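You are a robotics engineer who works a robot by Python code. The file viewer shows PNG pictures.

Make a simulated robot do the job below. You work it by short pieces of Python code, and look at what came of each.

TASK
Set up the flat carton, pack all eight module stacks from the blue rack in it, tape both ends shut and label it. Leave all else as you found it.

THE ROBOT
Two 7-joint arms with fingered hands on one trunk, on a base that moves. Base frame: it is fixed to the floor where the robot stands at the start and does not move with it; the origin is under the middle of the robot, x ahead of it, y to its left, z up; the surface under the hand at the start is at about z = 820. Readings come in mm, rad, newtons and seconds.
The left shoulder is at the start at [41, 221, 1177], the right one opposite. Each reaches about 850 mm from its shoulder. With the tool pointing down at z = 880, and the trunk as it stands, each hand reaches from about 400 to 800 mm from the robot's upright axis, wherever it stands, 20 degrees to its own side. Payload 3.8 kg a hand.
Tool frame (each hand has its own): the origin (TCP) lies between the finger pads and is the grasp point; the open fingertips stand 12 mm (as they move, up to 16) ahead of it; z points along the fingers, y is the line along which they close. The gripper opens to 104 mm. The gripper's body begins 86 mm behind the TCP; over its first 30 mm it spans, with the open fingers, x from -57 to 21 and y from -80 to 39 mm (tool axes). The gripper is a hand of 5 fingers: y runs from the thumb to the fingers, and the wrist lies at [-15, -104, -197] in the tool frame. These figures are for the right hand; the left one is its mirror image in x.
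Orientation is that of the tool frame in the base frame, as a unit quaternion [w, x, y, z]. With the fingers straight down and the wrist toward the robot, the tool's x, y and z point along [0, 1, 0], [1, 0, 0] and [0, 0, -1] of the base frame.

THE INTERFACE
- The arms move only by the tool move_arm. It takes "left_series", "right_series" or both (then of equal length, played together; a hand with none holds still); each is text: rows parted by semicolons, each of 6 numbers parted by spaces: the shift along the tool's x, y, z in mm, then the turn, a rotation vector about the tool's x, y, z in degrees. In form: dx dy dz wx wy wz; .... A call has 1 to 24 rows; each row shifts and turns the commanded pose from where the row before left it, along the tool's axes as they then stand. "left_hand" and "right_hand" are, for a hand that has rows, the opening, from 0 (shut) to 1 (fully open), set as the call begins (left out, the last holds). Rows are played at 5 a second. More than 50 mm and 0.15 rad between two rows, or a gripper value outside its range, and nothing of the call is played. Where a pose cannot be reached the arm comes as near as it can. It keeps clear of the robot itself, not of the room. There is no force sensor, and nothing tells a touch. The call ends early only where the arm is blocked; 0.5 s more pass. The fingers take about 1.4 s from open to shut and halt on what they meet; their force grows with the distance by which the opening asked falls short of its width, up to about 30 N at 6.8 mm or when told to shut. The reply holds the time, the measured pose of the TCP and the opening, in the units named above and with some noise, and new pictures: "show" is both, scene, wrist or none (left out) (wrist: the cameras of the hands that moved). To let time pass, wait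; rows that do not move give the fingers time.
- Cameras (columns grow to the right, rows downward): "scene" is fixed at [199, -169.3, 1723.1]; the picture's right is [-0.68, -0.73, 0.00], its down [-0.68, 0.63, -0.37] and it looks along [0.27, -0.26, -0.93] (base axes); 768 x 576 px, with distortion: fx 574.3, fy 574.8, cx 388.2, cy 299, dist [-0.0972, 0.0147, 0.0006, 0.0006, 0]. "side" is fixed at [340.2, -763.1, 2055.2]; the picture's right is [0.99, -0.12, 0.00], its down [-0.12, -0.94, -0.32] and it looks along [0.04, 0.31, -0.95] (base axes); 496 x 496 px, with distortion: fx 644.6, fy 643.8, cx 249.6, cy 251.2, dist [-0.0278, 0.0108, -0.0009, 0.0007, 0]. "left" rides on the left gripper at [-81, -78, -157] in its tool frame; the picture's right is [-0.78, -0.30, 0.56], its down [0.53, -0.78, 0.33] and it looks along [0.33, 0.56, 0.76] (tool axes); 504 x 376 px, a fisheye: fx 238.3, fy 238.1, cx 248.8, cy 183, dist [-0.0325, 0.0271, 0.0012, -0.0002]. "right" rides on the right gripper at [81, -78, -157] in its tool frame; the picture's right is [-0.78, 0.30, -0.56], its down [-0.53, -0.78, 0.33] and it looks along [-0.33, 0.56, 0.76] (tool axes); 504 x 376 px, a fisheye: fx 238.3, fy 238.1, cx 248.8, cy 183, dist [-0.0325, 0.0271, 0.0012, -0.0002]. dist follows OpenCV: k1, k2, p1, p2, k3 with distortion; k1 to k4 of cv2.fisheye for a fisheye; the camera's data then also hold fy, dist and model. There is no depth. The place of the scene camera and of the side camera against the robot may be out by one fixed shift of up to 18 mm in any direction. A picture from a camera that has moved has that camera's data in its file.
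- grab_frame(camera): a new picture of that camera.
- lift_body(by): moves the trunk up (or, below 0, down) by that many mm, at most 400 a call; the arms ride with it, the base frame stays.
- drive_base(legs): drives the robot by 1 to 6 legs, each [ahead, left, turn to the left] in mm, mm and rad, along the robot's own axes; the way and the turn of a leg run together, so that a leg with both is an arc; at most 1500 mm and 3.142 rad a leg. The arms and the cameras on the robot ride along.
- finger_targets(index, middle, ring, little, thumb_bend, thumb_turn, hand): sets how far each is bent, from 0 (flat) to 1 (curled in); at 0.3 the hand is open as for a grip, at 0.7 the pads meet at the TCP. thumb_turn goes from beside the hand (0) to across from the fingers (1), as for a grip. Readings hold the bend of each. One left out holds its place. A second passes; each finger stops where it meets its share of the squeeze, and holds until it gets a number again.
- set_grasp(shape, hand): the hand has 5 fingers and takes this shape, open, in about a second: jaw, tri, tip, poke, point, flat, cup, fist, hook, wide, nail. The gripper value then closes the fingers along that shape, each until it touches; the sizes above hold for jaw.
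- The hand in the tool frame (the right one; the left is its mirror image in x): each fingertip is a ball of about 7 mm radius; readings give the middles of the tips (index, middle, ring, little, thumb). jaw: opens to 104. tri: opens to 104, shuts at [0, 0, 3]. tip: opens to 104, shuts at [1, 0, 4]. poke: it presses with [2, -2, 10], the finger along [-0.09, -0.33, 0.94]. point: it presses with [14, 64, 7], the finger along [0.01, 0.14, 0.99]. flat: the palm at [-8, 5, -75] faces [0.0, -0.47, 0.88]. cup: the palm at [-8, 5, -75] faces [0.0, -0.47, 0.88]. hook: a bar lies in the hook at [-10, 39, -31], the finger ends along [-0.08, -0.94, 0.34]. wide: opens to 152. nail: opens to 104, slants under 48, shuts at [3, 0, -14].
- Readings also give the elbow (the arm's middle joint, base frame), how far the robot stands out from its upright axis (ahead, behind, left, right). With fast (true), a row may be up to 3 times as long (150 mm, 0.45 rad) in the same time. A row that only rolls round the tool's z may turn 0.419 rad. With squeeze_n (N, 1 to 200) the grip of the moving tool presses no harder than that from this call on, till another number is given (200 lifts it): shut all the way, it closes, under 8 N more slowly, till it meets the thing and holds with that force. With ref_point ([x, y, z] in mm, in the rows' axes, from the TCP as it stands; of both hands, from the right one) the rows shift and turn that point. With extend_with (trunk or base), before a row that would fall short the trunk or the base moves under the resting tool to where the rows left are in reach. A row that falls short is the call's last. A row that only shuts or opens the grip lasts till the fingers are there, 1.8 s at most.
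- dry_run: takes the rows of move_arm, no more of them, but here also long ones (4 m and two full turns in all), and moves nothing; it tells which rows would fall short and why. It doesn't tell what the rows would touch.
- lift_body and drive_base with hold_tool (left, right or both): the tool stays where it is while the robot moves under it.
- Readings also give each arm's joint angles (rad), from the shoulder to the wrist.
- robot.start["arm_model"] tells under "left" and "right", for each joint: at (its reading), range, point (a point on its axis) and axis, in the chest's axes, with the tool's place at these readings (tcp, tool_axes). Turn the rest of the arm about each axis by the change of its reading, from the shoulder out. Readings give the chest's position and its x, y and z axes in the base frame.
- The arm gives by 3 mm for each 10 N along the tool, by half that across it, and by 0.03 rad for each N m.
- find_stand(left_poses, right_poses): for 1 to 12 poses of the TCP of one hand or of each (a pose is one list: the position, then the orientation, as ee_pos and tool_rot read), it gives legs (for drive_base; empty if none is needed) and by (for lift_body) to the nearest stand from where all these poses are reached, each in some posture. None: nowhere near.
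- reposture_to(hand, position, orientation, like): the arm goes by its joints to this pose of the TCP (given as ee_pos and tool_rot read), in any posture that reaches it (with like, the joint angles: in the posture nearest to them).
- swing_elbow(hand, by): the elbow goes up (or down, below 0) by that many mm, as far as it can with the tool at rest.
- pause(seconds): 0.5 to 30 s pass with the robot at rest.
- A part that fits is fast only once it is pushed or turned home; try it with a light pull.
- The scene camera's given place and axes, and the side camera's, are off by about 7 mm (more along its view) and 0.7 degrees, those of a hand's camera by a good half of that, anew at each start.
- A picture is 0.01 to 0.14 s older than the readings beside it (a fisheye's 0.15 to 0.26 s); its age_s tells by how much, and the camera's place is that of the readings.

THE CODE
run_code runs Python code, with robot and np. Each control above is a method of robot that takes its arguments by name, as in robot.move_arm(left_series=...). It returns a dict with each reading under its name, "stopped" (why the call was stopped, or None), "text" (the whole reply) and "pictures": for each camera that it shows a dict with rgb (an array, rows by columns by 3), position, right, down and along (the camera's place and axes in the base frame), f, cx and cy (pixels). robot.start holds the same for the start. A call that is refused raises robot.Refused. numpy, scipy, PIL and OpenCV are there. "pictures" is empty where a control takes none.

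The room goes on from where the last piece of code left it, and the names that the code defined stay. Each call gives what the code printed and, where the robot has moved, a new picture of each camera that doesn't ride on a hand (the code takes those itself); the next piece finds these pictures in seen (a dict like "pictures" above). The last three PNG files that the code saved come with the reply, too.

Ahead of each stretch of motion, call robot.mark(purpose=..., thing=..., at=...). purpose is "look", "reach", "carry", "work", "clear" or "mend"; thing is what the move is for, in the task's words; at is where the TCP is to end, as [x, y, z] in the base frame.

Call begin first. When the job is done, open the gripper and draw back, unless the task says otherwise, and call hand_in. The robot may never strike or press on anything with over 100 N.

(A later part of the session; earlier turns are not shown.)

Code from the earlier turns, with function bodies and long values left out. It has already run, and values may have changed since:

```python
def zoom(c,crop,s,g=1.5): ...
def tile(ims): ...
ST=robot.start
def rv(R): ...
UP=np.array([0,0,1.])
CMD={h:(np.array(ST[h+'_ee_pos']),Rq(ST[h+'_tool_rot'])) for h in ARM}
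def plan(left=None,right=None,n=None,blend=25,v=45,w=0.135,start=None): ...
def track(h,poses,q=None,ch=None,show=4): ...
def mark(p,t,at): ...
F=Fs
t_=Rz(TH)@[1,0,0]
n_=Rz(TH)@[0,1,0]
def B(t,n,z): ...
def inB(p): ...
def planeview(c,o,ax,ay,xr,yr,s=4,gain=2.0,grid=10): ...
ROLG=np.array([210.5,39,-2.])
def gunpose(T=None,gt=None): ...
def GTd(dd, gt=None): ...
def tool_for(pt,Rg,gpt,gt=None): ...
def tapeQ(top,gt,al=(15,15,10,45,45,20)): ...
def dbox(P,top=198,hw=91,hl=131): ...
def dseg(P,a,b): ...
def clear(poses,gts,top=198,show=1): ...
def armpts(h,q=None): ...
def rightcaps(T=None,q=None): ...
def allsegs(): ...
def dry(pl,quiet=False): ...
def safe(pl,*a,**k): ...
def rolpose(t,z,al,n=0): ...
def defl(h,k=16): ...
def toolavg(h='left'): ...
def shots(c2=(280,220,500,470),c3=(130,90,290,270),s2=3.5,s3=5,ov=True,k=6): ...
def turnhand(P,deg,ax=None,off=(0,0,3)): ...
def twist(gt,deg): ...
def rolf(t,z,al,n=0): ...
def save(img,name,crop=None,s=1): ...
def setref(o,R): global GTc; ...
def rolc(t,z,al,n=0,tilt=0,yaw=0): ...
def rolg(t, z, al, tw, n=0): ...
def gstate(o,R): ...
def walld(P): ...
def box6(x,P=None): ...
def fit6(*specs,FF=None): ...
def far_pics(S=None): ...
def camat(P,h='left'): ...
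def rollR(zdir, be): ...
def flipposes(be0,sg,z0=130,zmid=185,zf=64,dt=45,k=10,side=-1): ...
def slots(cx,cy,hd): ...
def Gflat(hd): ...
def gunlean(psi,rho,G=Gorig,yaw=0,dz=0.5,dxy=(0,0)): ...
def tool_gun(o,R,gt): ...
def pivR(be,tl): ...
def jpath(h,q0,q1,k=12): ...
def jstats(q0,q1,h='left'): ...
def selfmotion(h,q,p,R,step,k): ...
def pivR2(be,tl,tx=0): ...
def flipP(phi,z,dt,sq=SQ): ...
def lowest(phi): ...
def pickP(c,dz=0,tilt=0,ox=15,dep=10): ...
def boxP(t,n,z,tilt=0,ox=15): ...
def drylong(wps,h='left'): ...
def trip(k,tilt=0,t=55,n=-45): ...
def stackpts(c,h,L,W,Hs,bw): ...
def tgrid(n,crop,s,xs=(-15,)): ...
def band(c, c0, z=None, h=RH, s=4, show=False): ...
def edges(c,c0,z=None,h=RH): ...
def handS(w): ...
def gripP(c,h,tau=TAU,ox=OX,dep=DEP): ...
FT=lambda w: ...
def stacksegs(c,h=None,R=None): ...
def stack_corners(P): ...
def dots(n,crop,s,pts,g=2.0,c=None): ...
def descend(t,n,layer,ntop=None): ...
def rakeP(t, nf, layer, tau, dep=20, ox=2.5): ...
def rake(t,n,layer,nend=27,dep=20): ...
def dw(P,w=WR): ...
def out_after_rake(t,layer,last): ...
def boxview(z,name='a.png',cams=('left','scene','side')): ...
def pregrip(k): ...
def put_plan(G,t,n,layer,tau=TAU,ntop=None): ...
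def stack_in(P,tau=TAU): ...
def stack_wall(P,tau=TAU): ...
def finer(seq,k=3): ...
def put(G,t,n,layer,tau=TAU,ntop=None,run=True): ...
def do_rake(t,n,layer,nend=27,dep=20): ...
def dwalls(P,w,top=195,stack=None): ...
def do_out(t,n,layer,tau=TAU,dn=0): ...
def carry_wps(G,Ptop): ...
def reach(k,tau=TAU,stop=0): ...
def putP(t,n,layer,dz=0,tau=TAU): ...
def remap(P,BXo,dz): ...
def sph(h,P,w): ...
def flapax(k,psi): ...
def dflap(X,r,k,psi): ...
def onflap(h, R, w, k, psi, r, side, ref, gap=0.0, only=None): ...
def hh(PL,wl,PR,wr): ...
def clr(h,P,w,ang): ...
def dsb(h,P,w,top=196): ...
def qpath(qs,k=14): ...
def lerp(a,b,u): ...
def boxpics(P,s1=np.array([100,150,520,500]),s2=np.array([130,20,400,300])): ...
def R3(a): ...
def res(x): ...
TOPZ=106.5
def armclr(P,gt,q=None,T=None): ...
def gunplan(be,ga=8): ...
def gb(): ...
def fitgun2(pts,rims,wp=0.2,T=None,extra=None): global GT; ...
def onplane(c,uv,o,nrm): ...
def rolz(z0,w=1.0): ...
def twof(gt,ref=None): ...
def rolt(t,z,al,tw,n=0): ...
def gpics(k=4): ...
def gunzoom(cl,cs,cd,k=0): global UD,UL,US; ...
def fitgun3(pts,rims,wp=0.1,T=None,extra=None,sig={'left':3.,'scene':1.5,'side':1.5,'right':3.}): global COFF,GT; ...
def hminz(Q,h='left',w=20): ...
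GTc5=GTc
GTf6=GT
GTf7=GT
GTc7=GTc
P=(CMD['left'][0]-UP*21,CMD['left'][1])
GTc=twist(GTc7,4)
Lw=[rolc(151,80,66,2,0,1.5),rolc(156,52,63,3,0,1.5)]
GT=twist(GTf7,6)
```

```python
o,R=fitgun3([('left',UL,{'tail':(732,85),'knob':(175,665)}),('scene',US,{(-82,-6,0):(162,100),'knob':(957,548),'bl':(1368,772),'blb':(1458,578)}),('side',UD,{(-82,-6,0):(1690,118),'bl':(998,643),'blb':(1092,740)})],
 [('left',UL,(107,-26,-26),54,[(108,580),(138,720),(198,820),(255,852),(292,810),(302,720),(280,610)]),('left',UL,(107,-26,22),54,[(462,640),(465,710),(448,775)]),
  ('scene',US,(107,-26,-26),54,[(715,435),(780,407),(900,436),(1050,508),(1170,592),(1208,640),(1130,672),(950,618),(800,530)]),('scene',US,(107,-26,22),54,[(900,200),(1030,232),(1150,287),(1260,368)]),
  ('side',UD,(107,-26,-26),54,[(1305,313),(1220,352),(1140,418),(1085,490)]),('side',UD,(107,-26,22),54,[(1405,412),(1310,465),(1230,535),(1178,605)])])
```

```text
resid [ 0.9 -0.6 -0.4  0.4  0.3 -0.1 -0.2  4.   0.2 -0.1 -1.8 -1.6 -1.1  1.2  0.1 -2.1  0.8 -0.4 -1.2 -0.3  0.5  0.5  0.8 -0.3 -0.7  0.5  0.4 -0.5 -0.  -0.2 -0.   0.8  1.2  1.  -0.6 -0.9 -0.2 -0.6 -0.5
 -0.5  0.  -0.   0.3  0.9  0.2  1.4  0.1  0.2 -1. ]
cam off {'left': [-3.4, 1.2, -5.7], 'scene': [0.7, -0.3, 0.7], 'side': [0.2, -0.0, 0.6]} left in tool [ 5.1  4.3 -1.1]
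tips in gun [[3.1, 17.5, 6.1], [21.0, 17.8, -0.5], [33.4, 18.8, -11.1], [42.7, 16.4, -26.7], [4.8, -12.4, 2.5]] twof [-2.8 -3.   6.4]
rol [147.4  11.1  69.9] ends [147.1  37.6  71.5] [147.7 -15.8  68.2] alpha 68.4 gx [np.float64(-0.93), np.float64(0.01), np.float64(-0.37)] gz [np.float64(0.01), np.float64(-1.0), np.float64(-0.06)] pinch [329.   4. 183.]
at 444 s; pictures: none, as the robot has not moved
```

```python
setref(o,R);GTf9=GT;GTc9=GTc
Lw=[rolc(147,60,66,5,0,1),rolc(143,60,66,4,0,1)];Q=turnhand(rolc(142,60,66,4,0,1),23)
p1=plan(left=Lw,blend=2,v=9,w=0.07)['left'];p2=plan(left=[Q],start={'left':Lw[-1]},w=0.08)['left']
q=track('left',p1+p2)
mark('mend','press the tape on the far end wall',Q[0])
safe({'left':p1+p2});defl('left');defl('right');GT=twist(GTf9,-24)
gunzoom([140,130,360,360],[10,220,260,360],[300,20,460,175],k=5);gstate(*gunpose(toolavg()))
```

```text
3 [1.09, 0.81, -0.74, 1.08, 1.73, -1.03, 1.85] e 0 m 0.97 [ 340.  202. 1075.]
   7 [1.11, 0.69, -0.59, 0.88, 1.76, -1.24, 1.89] e 0 m 0.77 [ 350.  172. 1070.]
left worst margin 0.77 err 0 step 0.07
left tcp [729.8 -86.7 998.7] err [ 1.5  3.9 -0. ] rot [ 0.8 -1.1  0.2] w 15.1 q [1.18, 0.77, -0.81, 0.9, 1.93, -1.16, 1.87]
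left give mm(t,n,z) [ 3.1  1.5 -0.9] deg about(t,n,z) [ 0.1 -1.4  0.1]
right give mm(t,n,z) [3.1 0.4 7.7] deg about(t,n,z) [-0.5  0.1 -0. ]
rol [150.    5.1  54.1] ends [149.5  31.6  54.3] [150.6 -21.9  53.9] alpha 63.6 gx [np.float64(-0.9), np.float64(-0.01), np.float64(-0.44)] gz [np.float64(0.02), np.float64(-1.0), np.float64(-0.01)] pinch [321.   6. 183.]
at 446 s; pictures: scene, side, a.png, b.png
```

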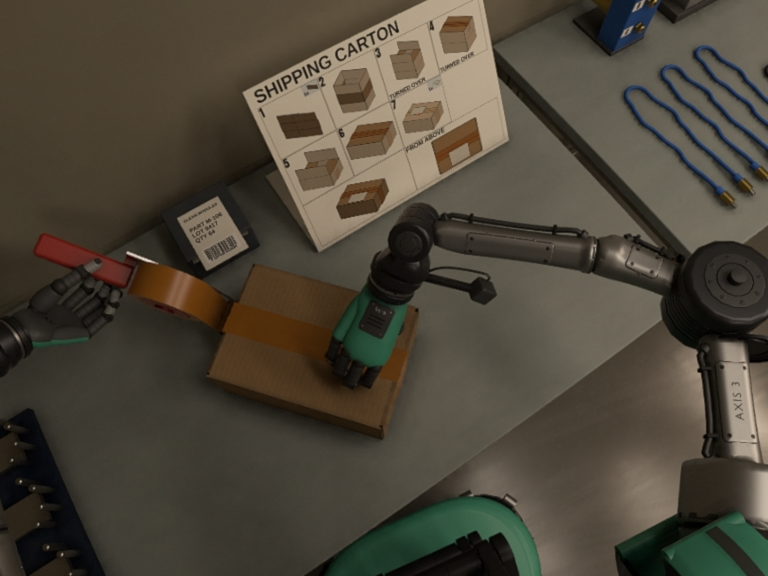

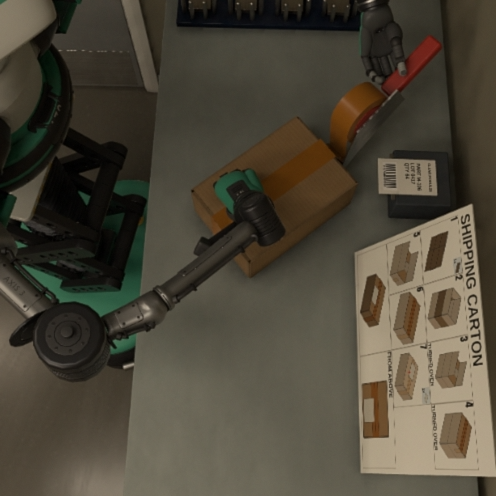

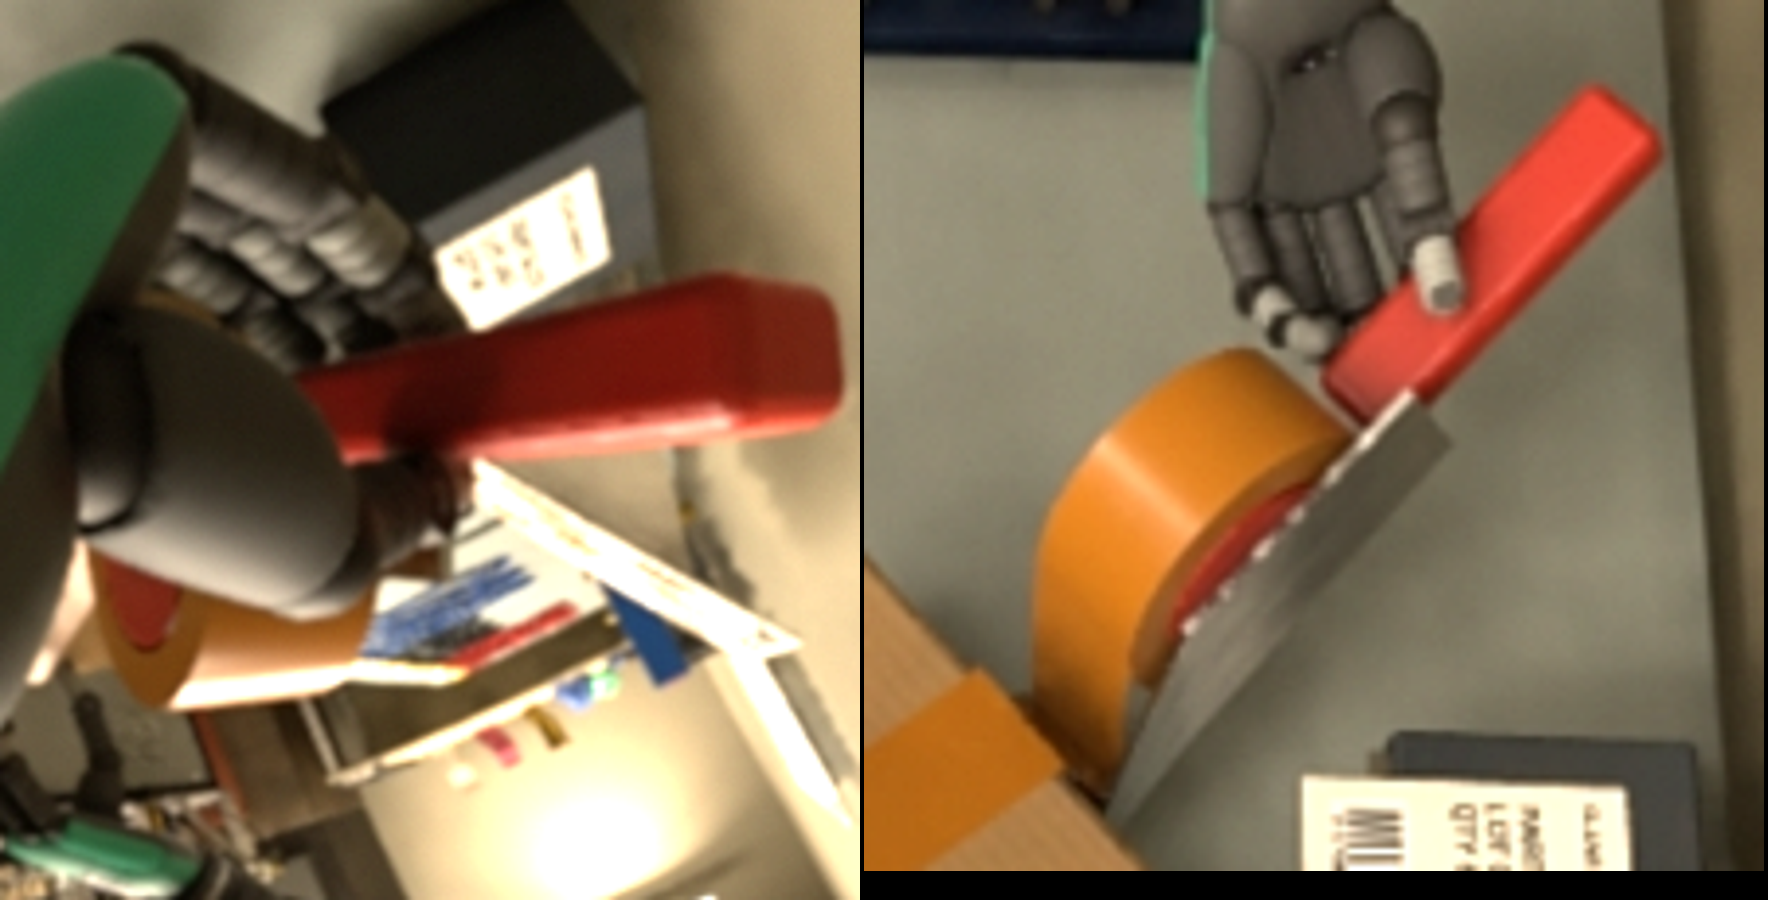

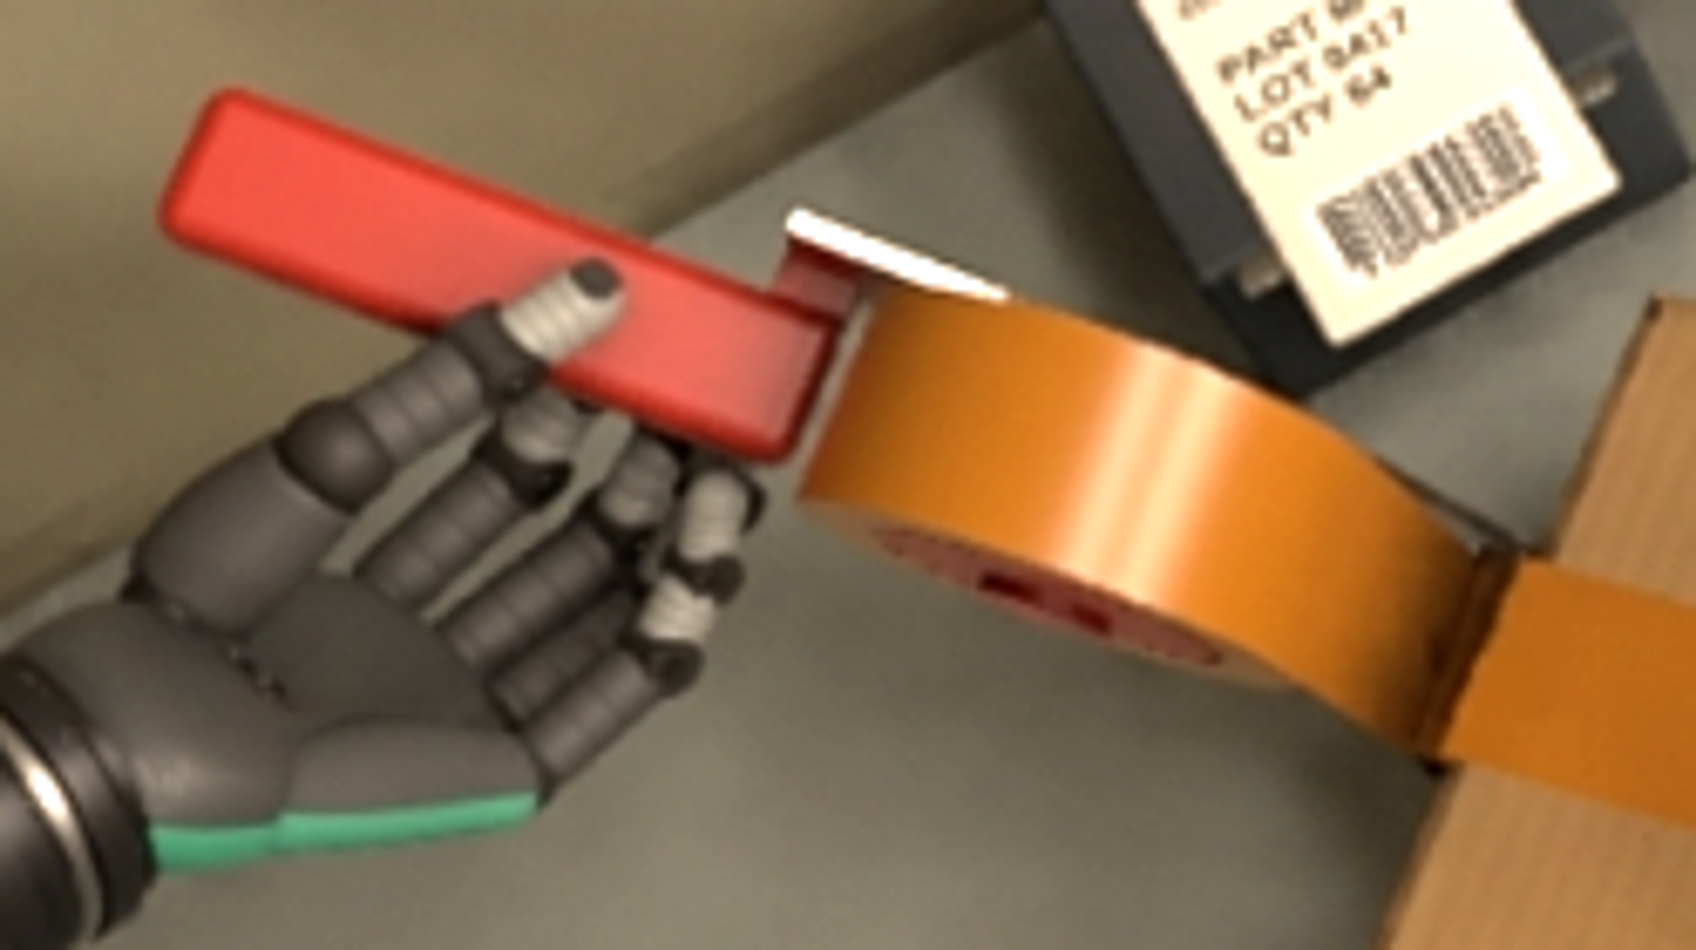

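```python
o,R=fitgun3([('left',UL,{'tail':(785,352)}),('scene',US,{(-82,-6,0):(195,155),'knob':(1040,612),'bl':(1428,755),'blb':(1505,545)}),('side',UD,{(-82,-6,0):(1630,113)})],
 [('left',UL,(107,-26,-26),54,[(95,580),(115,650),(160,708),(193,668)]),('left',UL,(107,-26,22),54,[(374,610),(357,668)]),
  ('scene',US,(107,-26,-26),54,[(798,498),(870,505),(1000,548),(1150,612),(1250,658),(1295,686),(1200,677),(1030,622),(880,555)]),('scene',US,(107,-26,22),54,[(1040,305),(1150,345),(1280,402),(1370,452)]),
  ('side',UD,(107,-26,-26),54,[(1235,347),(1160,385),(1085,458),(1042,530)]),('side',UD,(107,-26,22),54,[(1345,435),(1260,485),(1180,570),(1135,650)])],extra=lambda o,R:np.array([(inB(o+R@ROLG)[0]-142.8)*1.0]))
```

```text
resid [ 1.  -0.  -1.1  0.8 -0.8  0.9  2.5  1.   0.1  1.1  0.   1.2  0.3  1.   0.   0.7  0.8 -0.8  0.3 -0.4  0.3  1.5  1.5 -0.5 -1.1 -0.8  0.2  0.   0.4  0.4 -0.6  0.1  0.1  0.6  1.   0.2 -1.7 -1.8 -0.5
  1.9]
cam off {'left': [-2.9, -0.6, -3.1], 'scene': [1.2, 1.1, 0.2], 'side': [1.1, -0.0, 0.5]} left in tool [ 3.1  2.9 -0.1]
tips in gun [[3.7, 17.0, 2.3], [20.8, 17.4, -1.6], [34.4, 16.8, -13.2], [39.2, 1.1, -29.2], [2.2, -13.8, -0.6]] twof [ 3.9 -3.3 31.4]
rol [144.7  -7.3  51.9] ends [144.5  19.   48.8] [145.  -34.1  55.1] alpha 62.8 gx [np.float64(-0.89), np.float64(-0.06), np.float64(-0.46)] gz [np.float64(0.01), np.float64(-0.99), np.float64(0.12)] pinch [314.   8. 182.]
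at 446 s; pictures: none, as the robot has not moved
```

```python
GTw10=GT
P1=turnhand((CMD['left'][0]+UP*20-t_*1,CMD['left'][1]),4);P2=turnhand(P1,4)
mark('mend','rub the tape down on the far end wall',P2[0])
safe({'left':plan(left=[P1],v=7)['left']+plan(left=[P2],start={'left':P1},n=2)['left']});defl('left');GT=twist(GTw10,-8)
gpics();gstate(*gunpose(toolavg()))
```

```text
left tcp [ 730.2  -87.4 1018.5] err [ 2.8  3.7 -0.1] rot [ 1.3 -2.   0.5] w 15.8 q [1.22, 0.74, -0.8, 0.83, 1.97, -1.24, 1.94]
left give mm(t,n,z) [ 4.1  3.  -1.9] deg about(t,n,z) [ 0.2 -2.4  0.5]
rol [147.2  -9.1  68.1] ends [146.3  17.2  65.1] [148.  -35.9  71.2] alpha 61.8 gx [np.float64(-0.88), np.float64(-0.08), np.float64(-0.47)] gz [np.float64(0.03), np.float64(-0.99), np.float64(0.11)] pinch [314.  10. 202.]
at 447 s; pictures: scene, side, a.png, b.png
```

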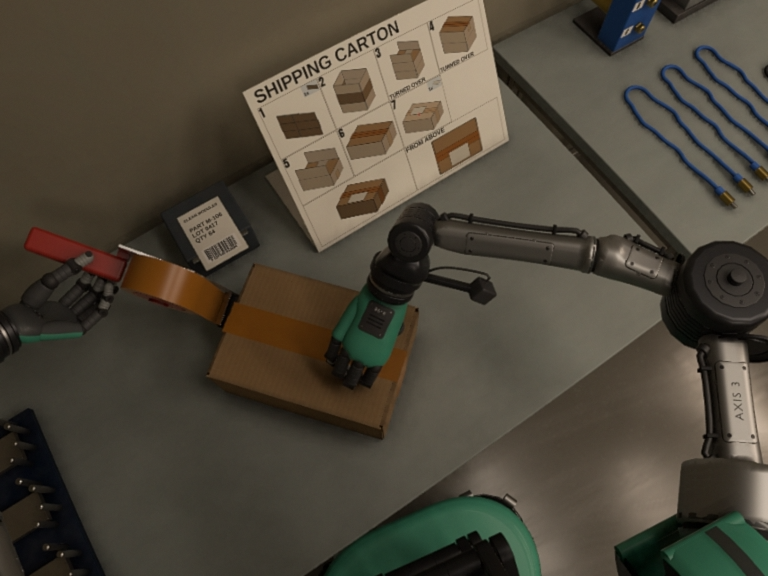

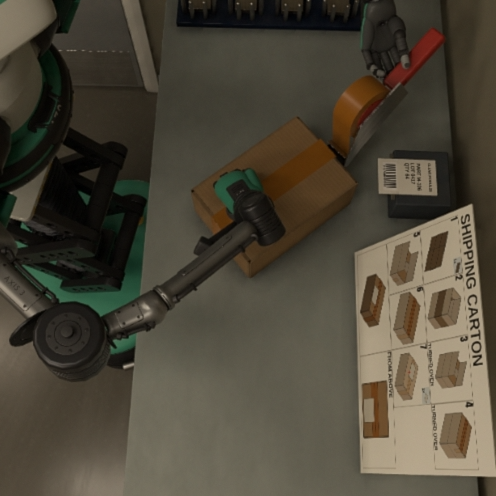

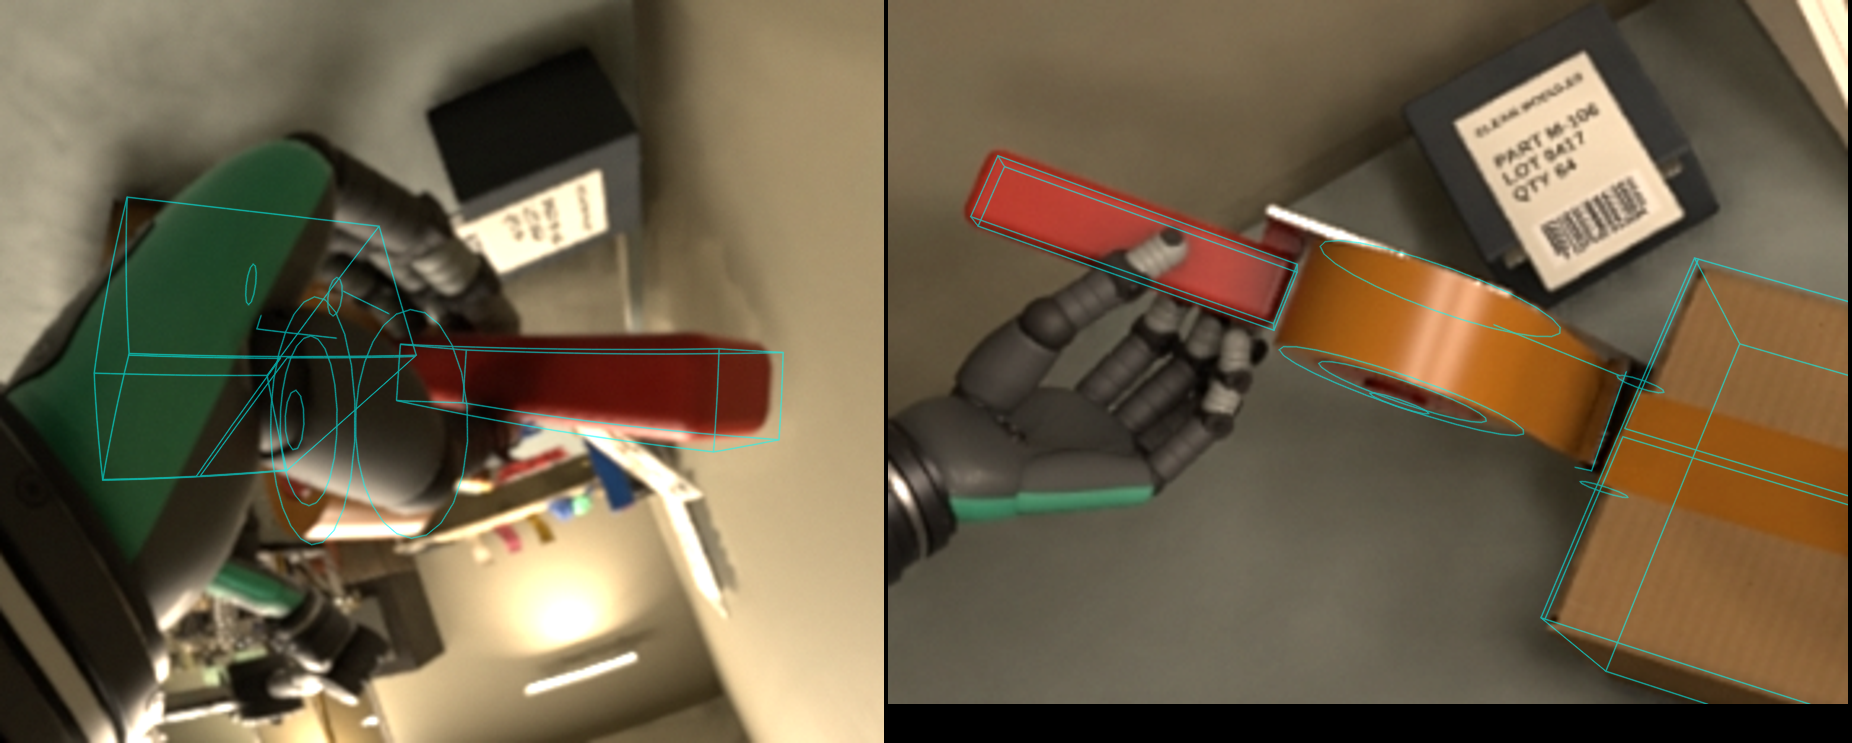

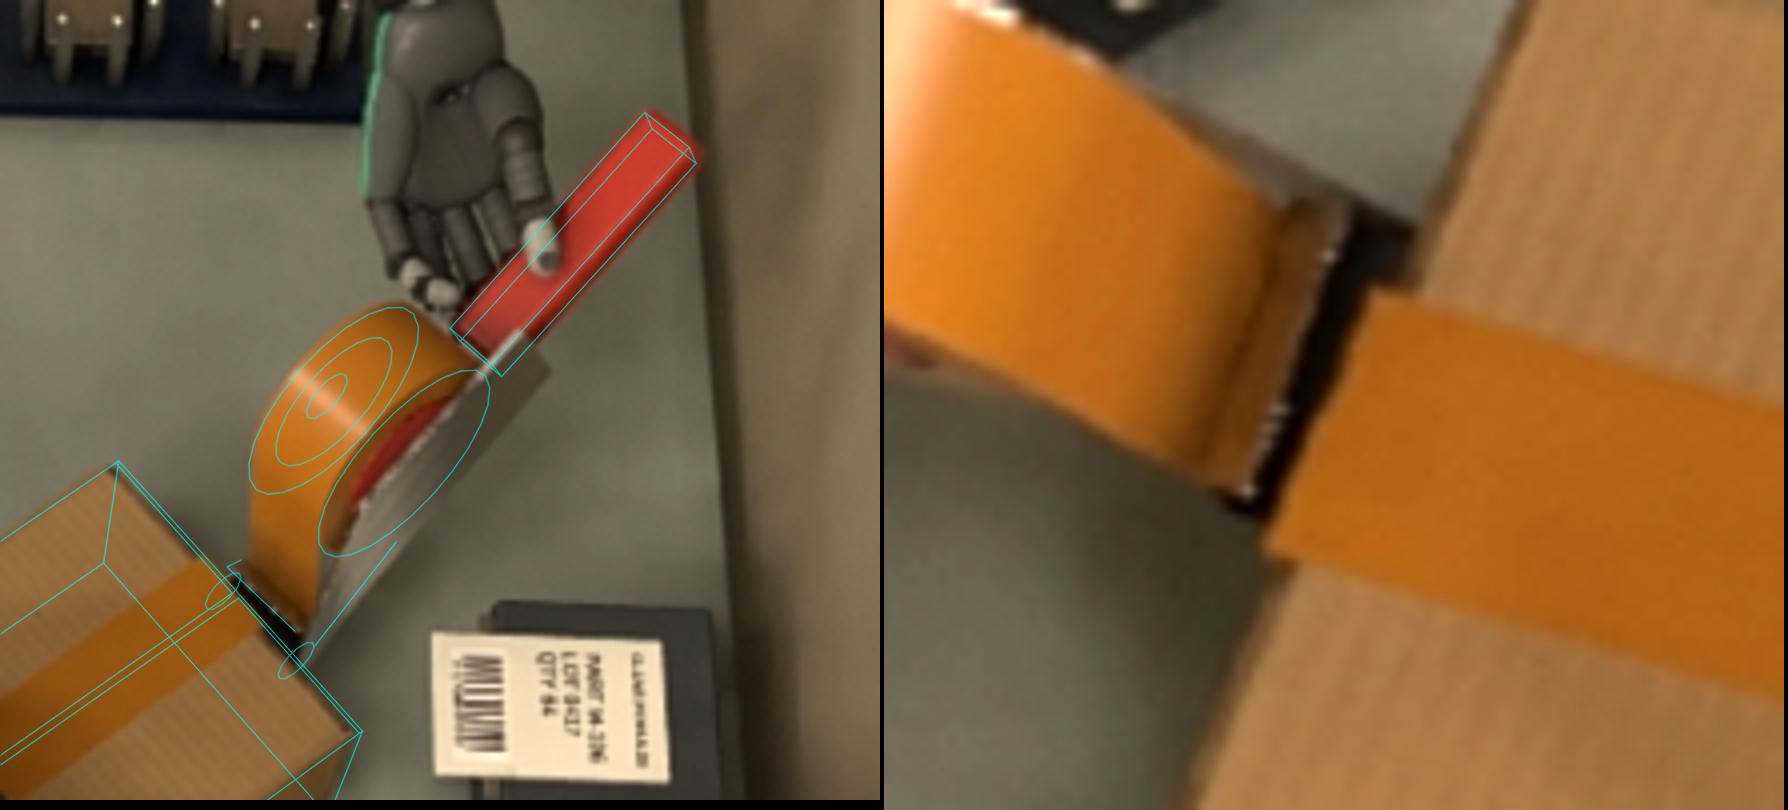

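```python
GTc=twist(GTc5,-13)
Lw=[rolc(145,66,58,3,0,2),rolc(156,58,47,3,0,2),rolc(205,58,27,4,0,2)];Pe=turnhand((Lw[-1][0]+t_*62+UP*4,Lw[-1][1]),-8)
pl=plan(left=Lw+[Pe],blend=12,v=25,w=0.11);print(len(pl['left']),[inB(P[0]).round().tolist() for P in Lw+[Pe]])
mark('work','cut the tape',Pe[0])
safe(pl);defl('left');GT=GTf6
gpics();gstate(*gunpose(toolavg()))
save(tile([planeview(F['left'],B(130.5,0,TOPZ),-n_,-UP,(-100,50),(-20,120),6,4.0),zoom(F['left'],[110,220,260,376],5,3.5)]),'c.png')
```

```text
13 [[299.0, 8.0, 206.0], [280.0, 7.0, 225.0], [265.0, 5.0, 257.0], [327.0, 5.0, 261.0]]
left tcp [ 742.2  -84.  1082.9] err [-0.8 -0.4  0.9] rot [-0.2  0.2  0. ] w 15.3 q [1.27, 0.99, -0.97, 1.43, 1.24, -0.8, 1.98]
left give mm(t,n,z) [-0.4 -0.4 -0.8] deg about(t,n,z) [ 0.1  0.2 -0. ]
rol [242.3   3.8  71.6] ends [241.3  30.3  72. ] [243.4 -23.1  71.1] alpha 36.0 gx [np.float64(-0.59), np.float64(-0.01), np.float64(-0.81)] gz [np.float64(0.04), np.float64(-1.0), np.float64(-0.02)] pinch [335.   2. 265.]
at 451 s; pictures: scene, side, a.png, b.png, c.png
```

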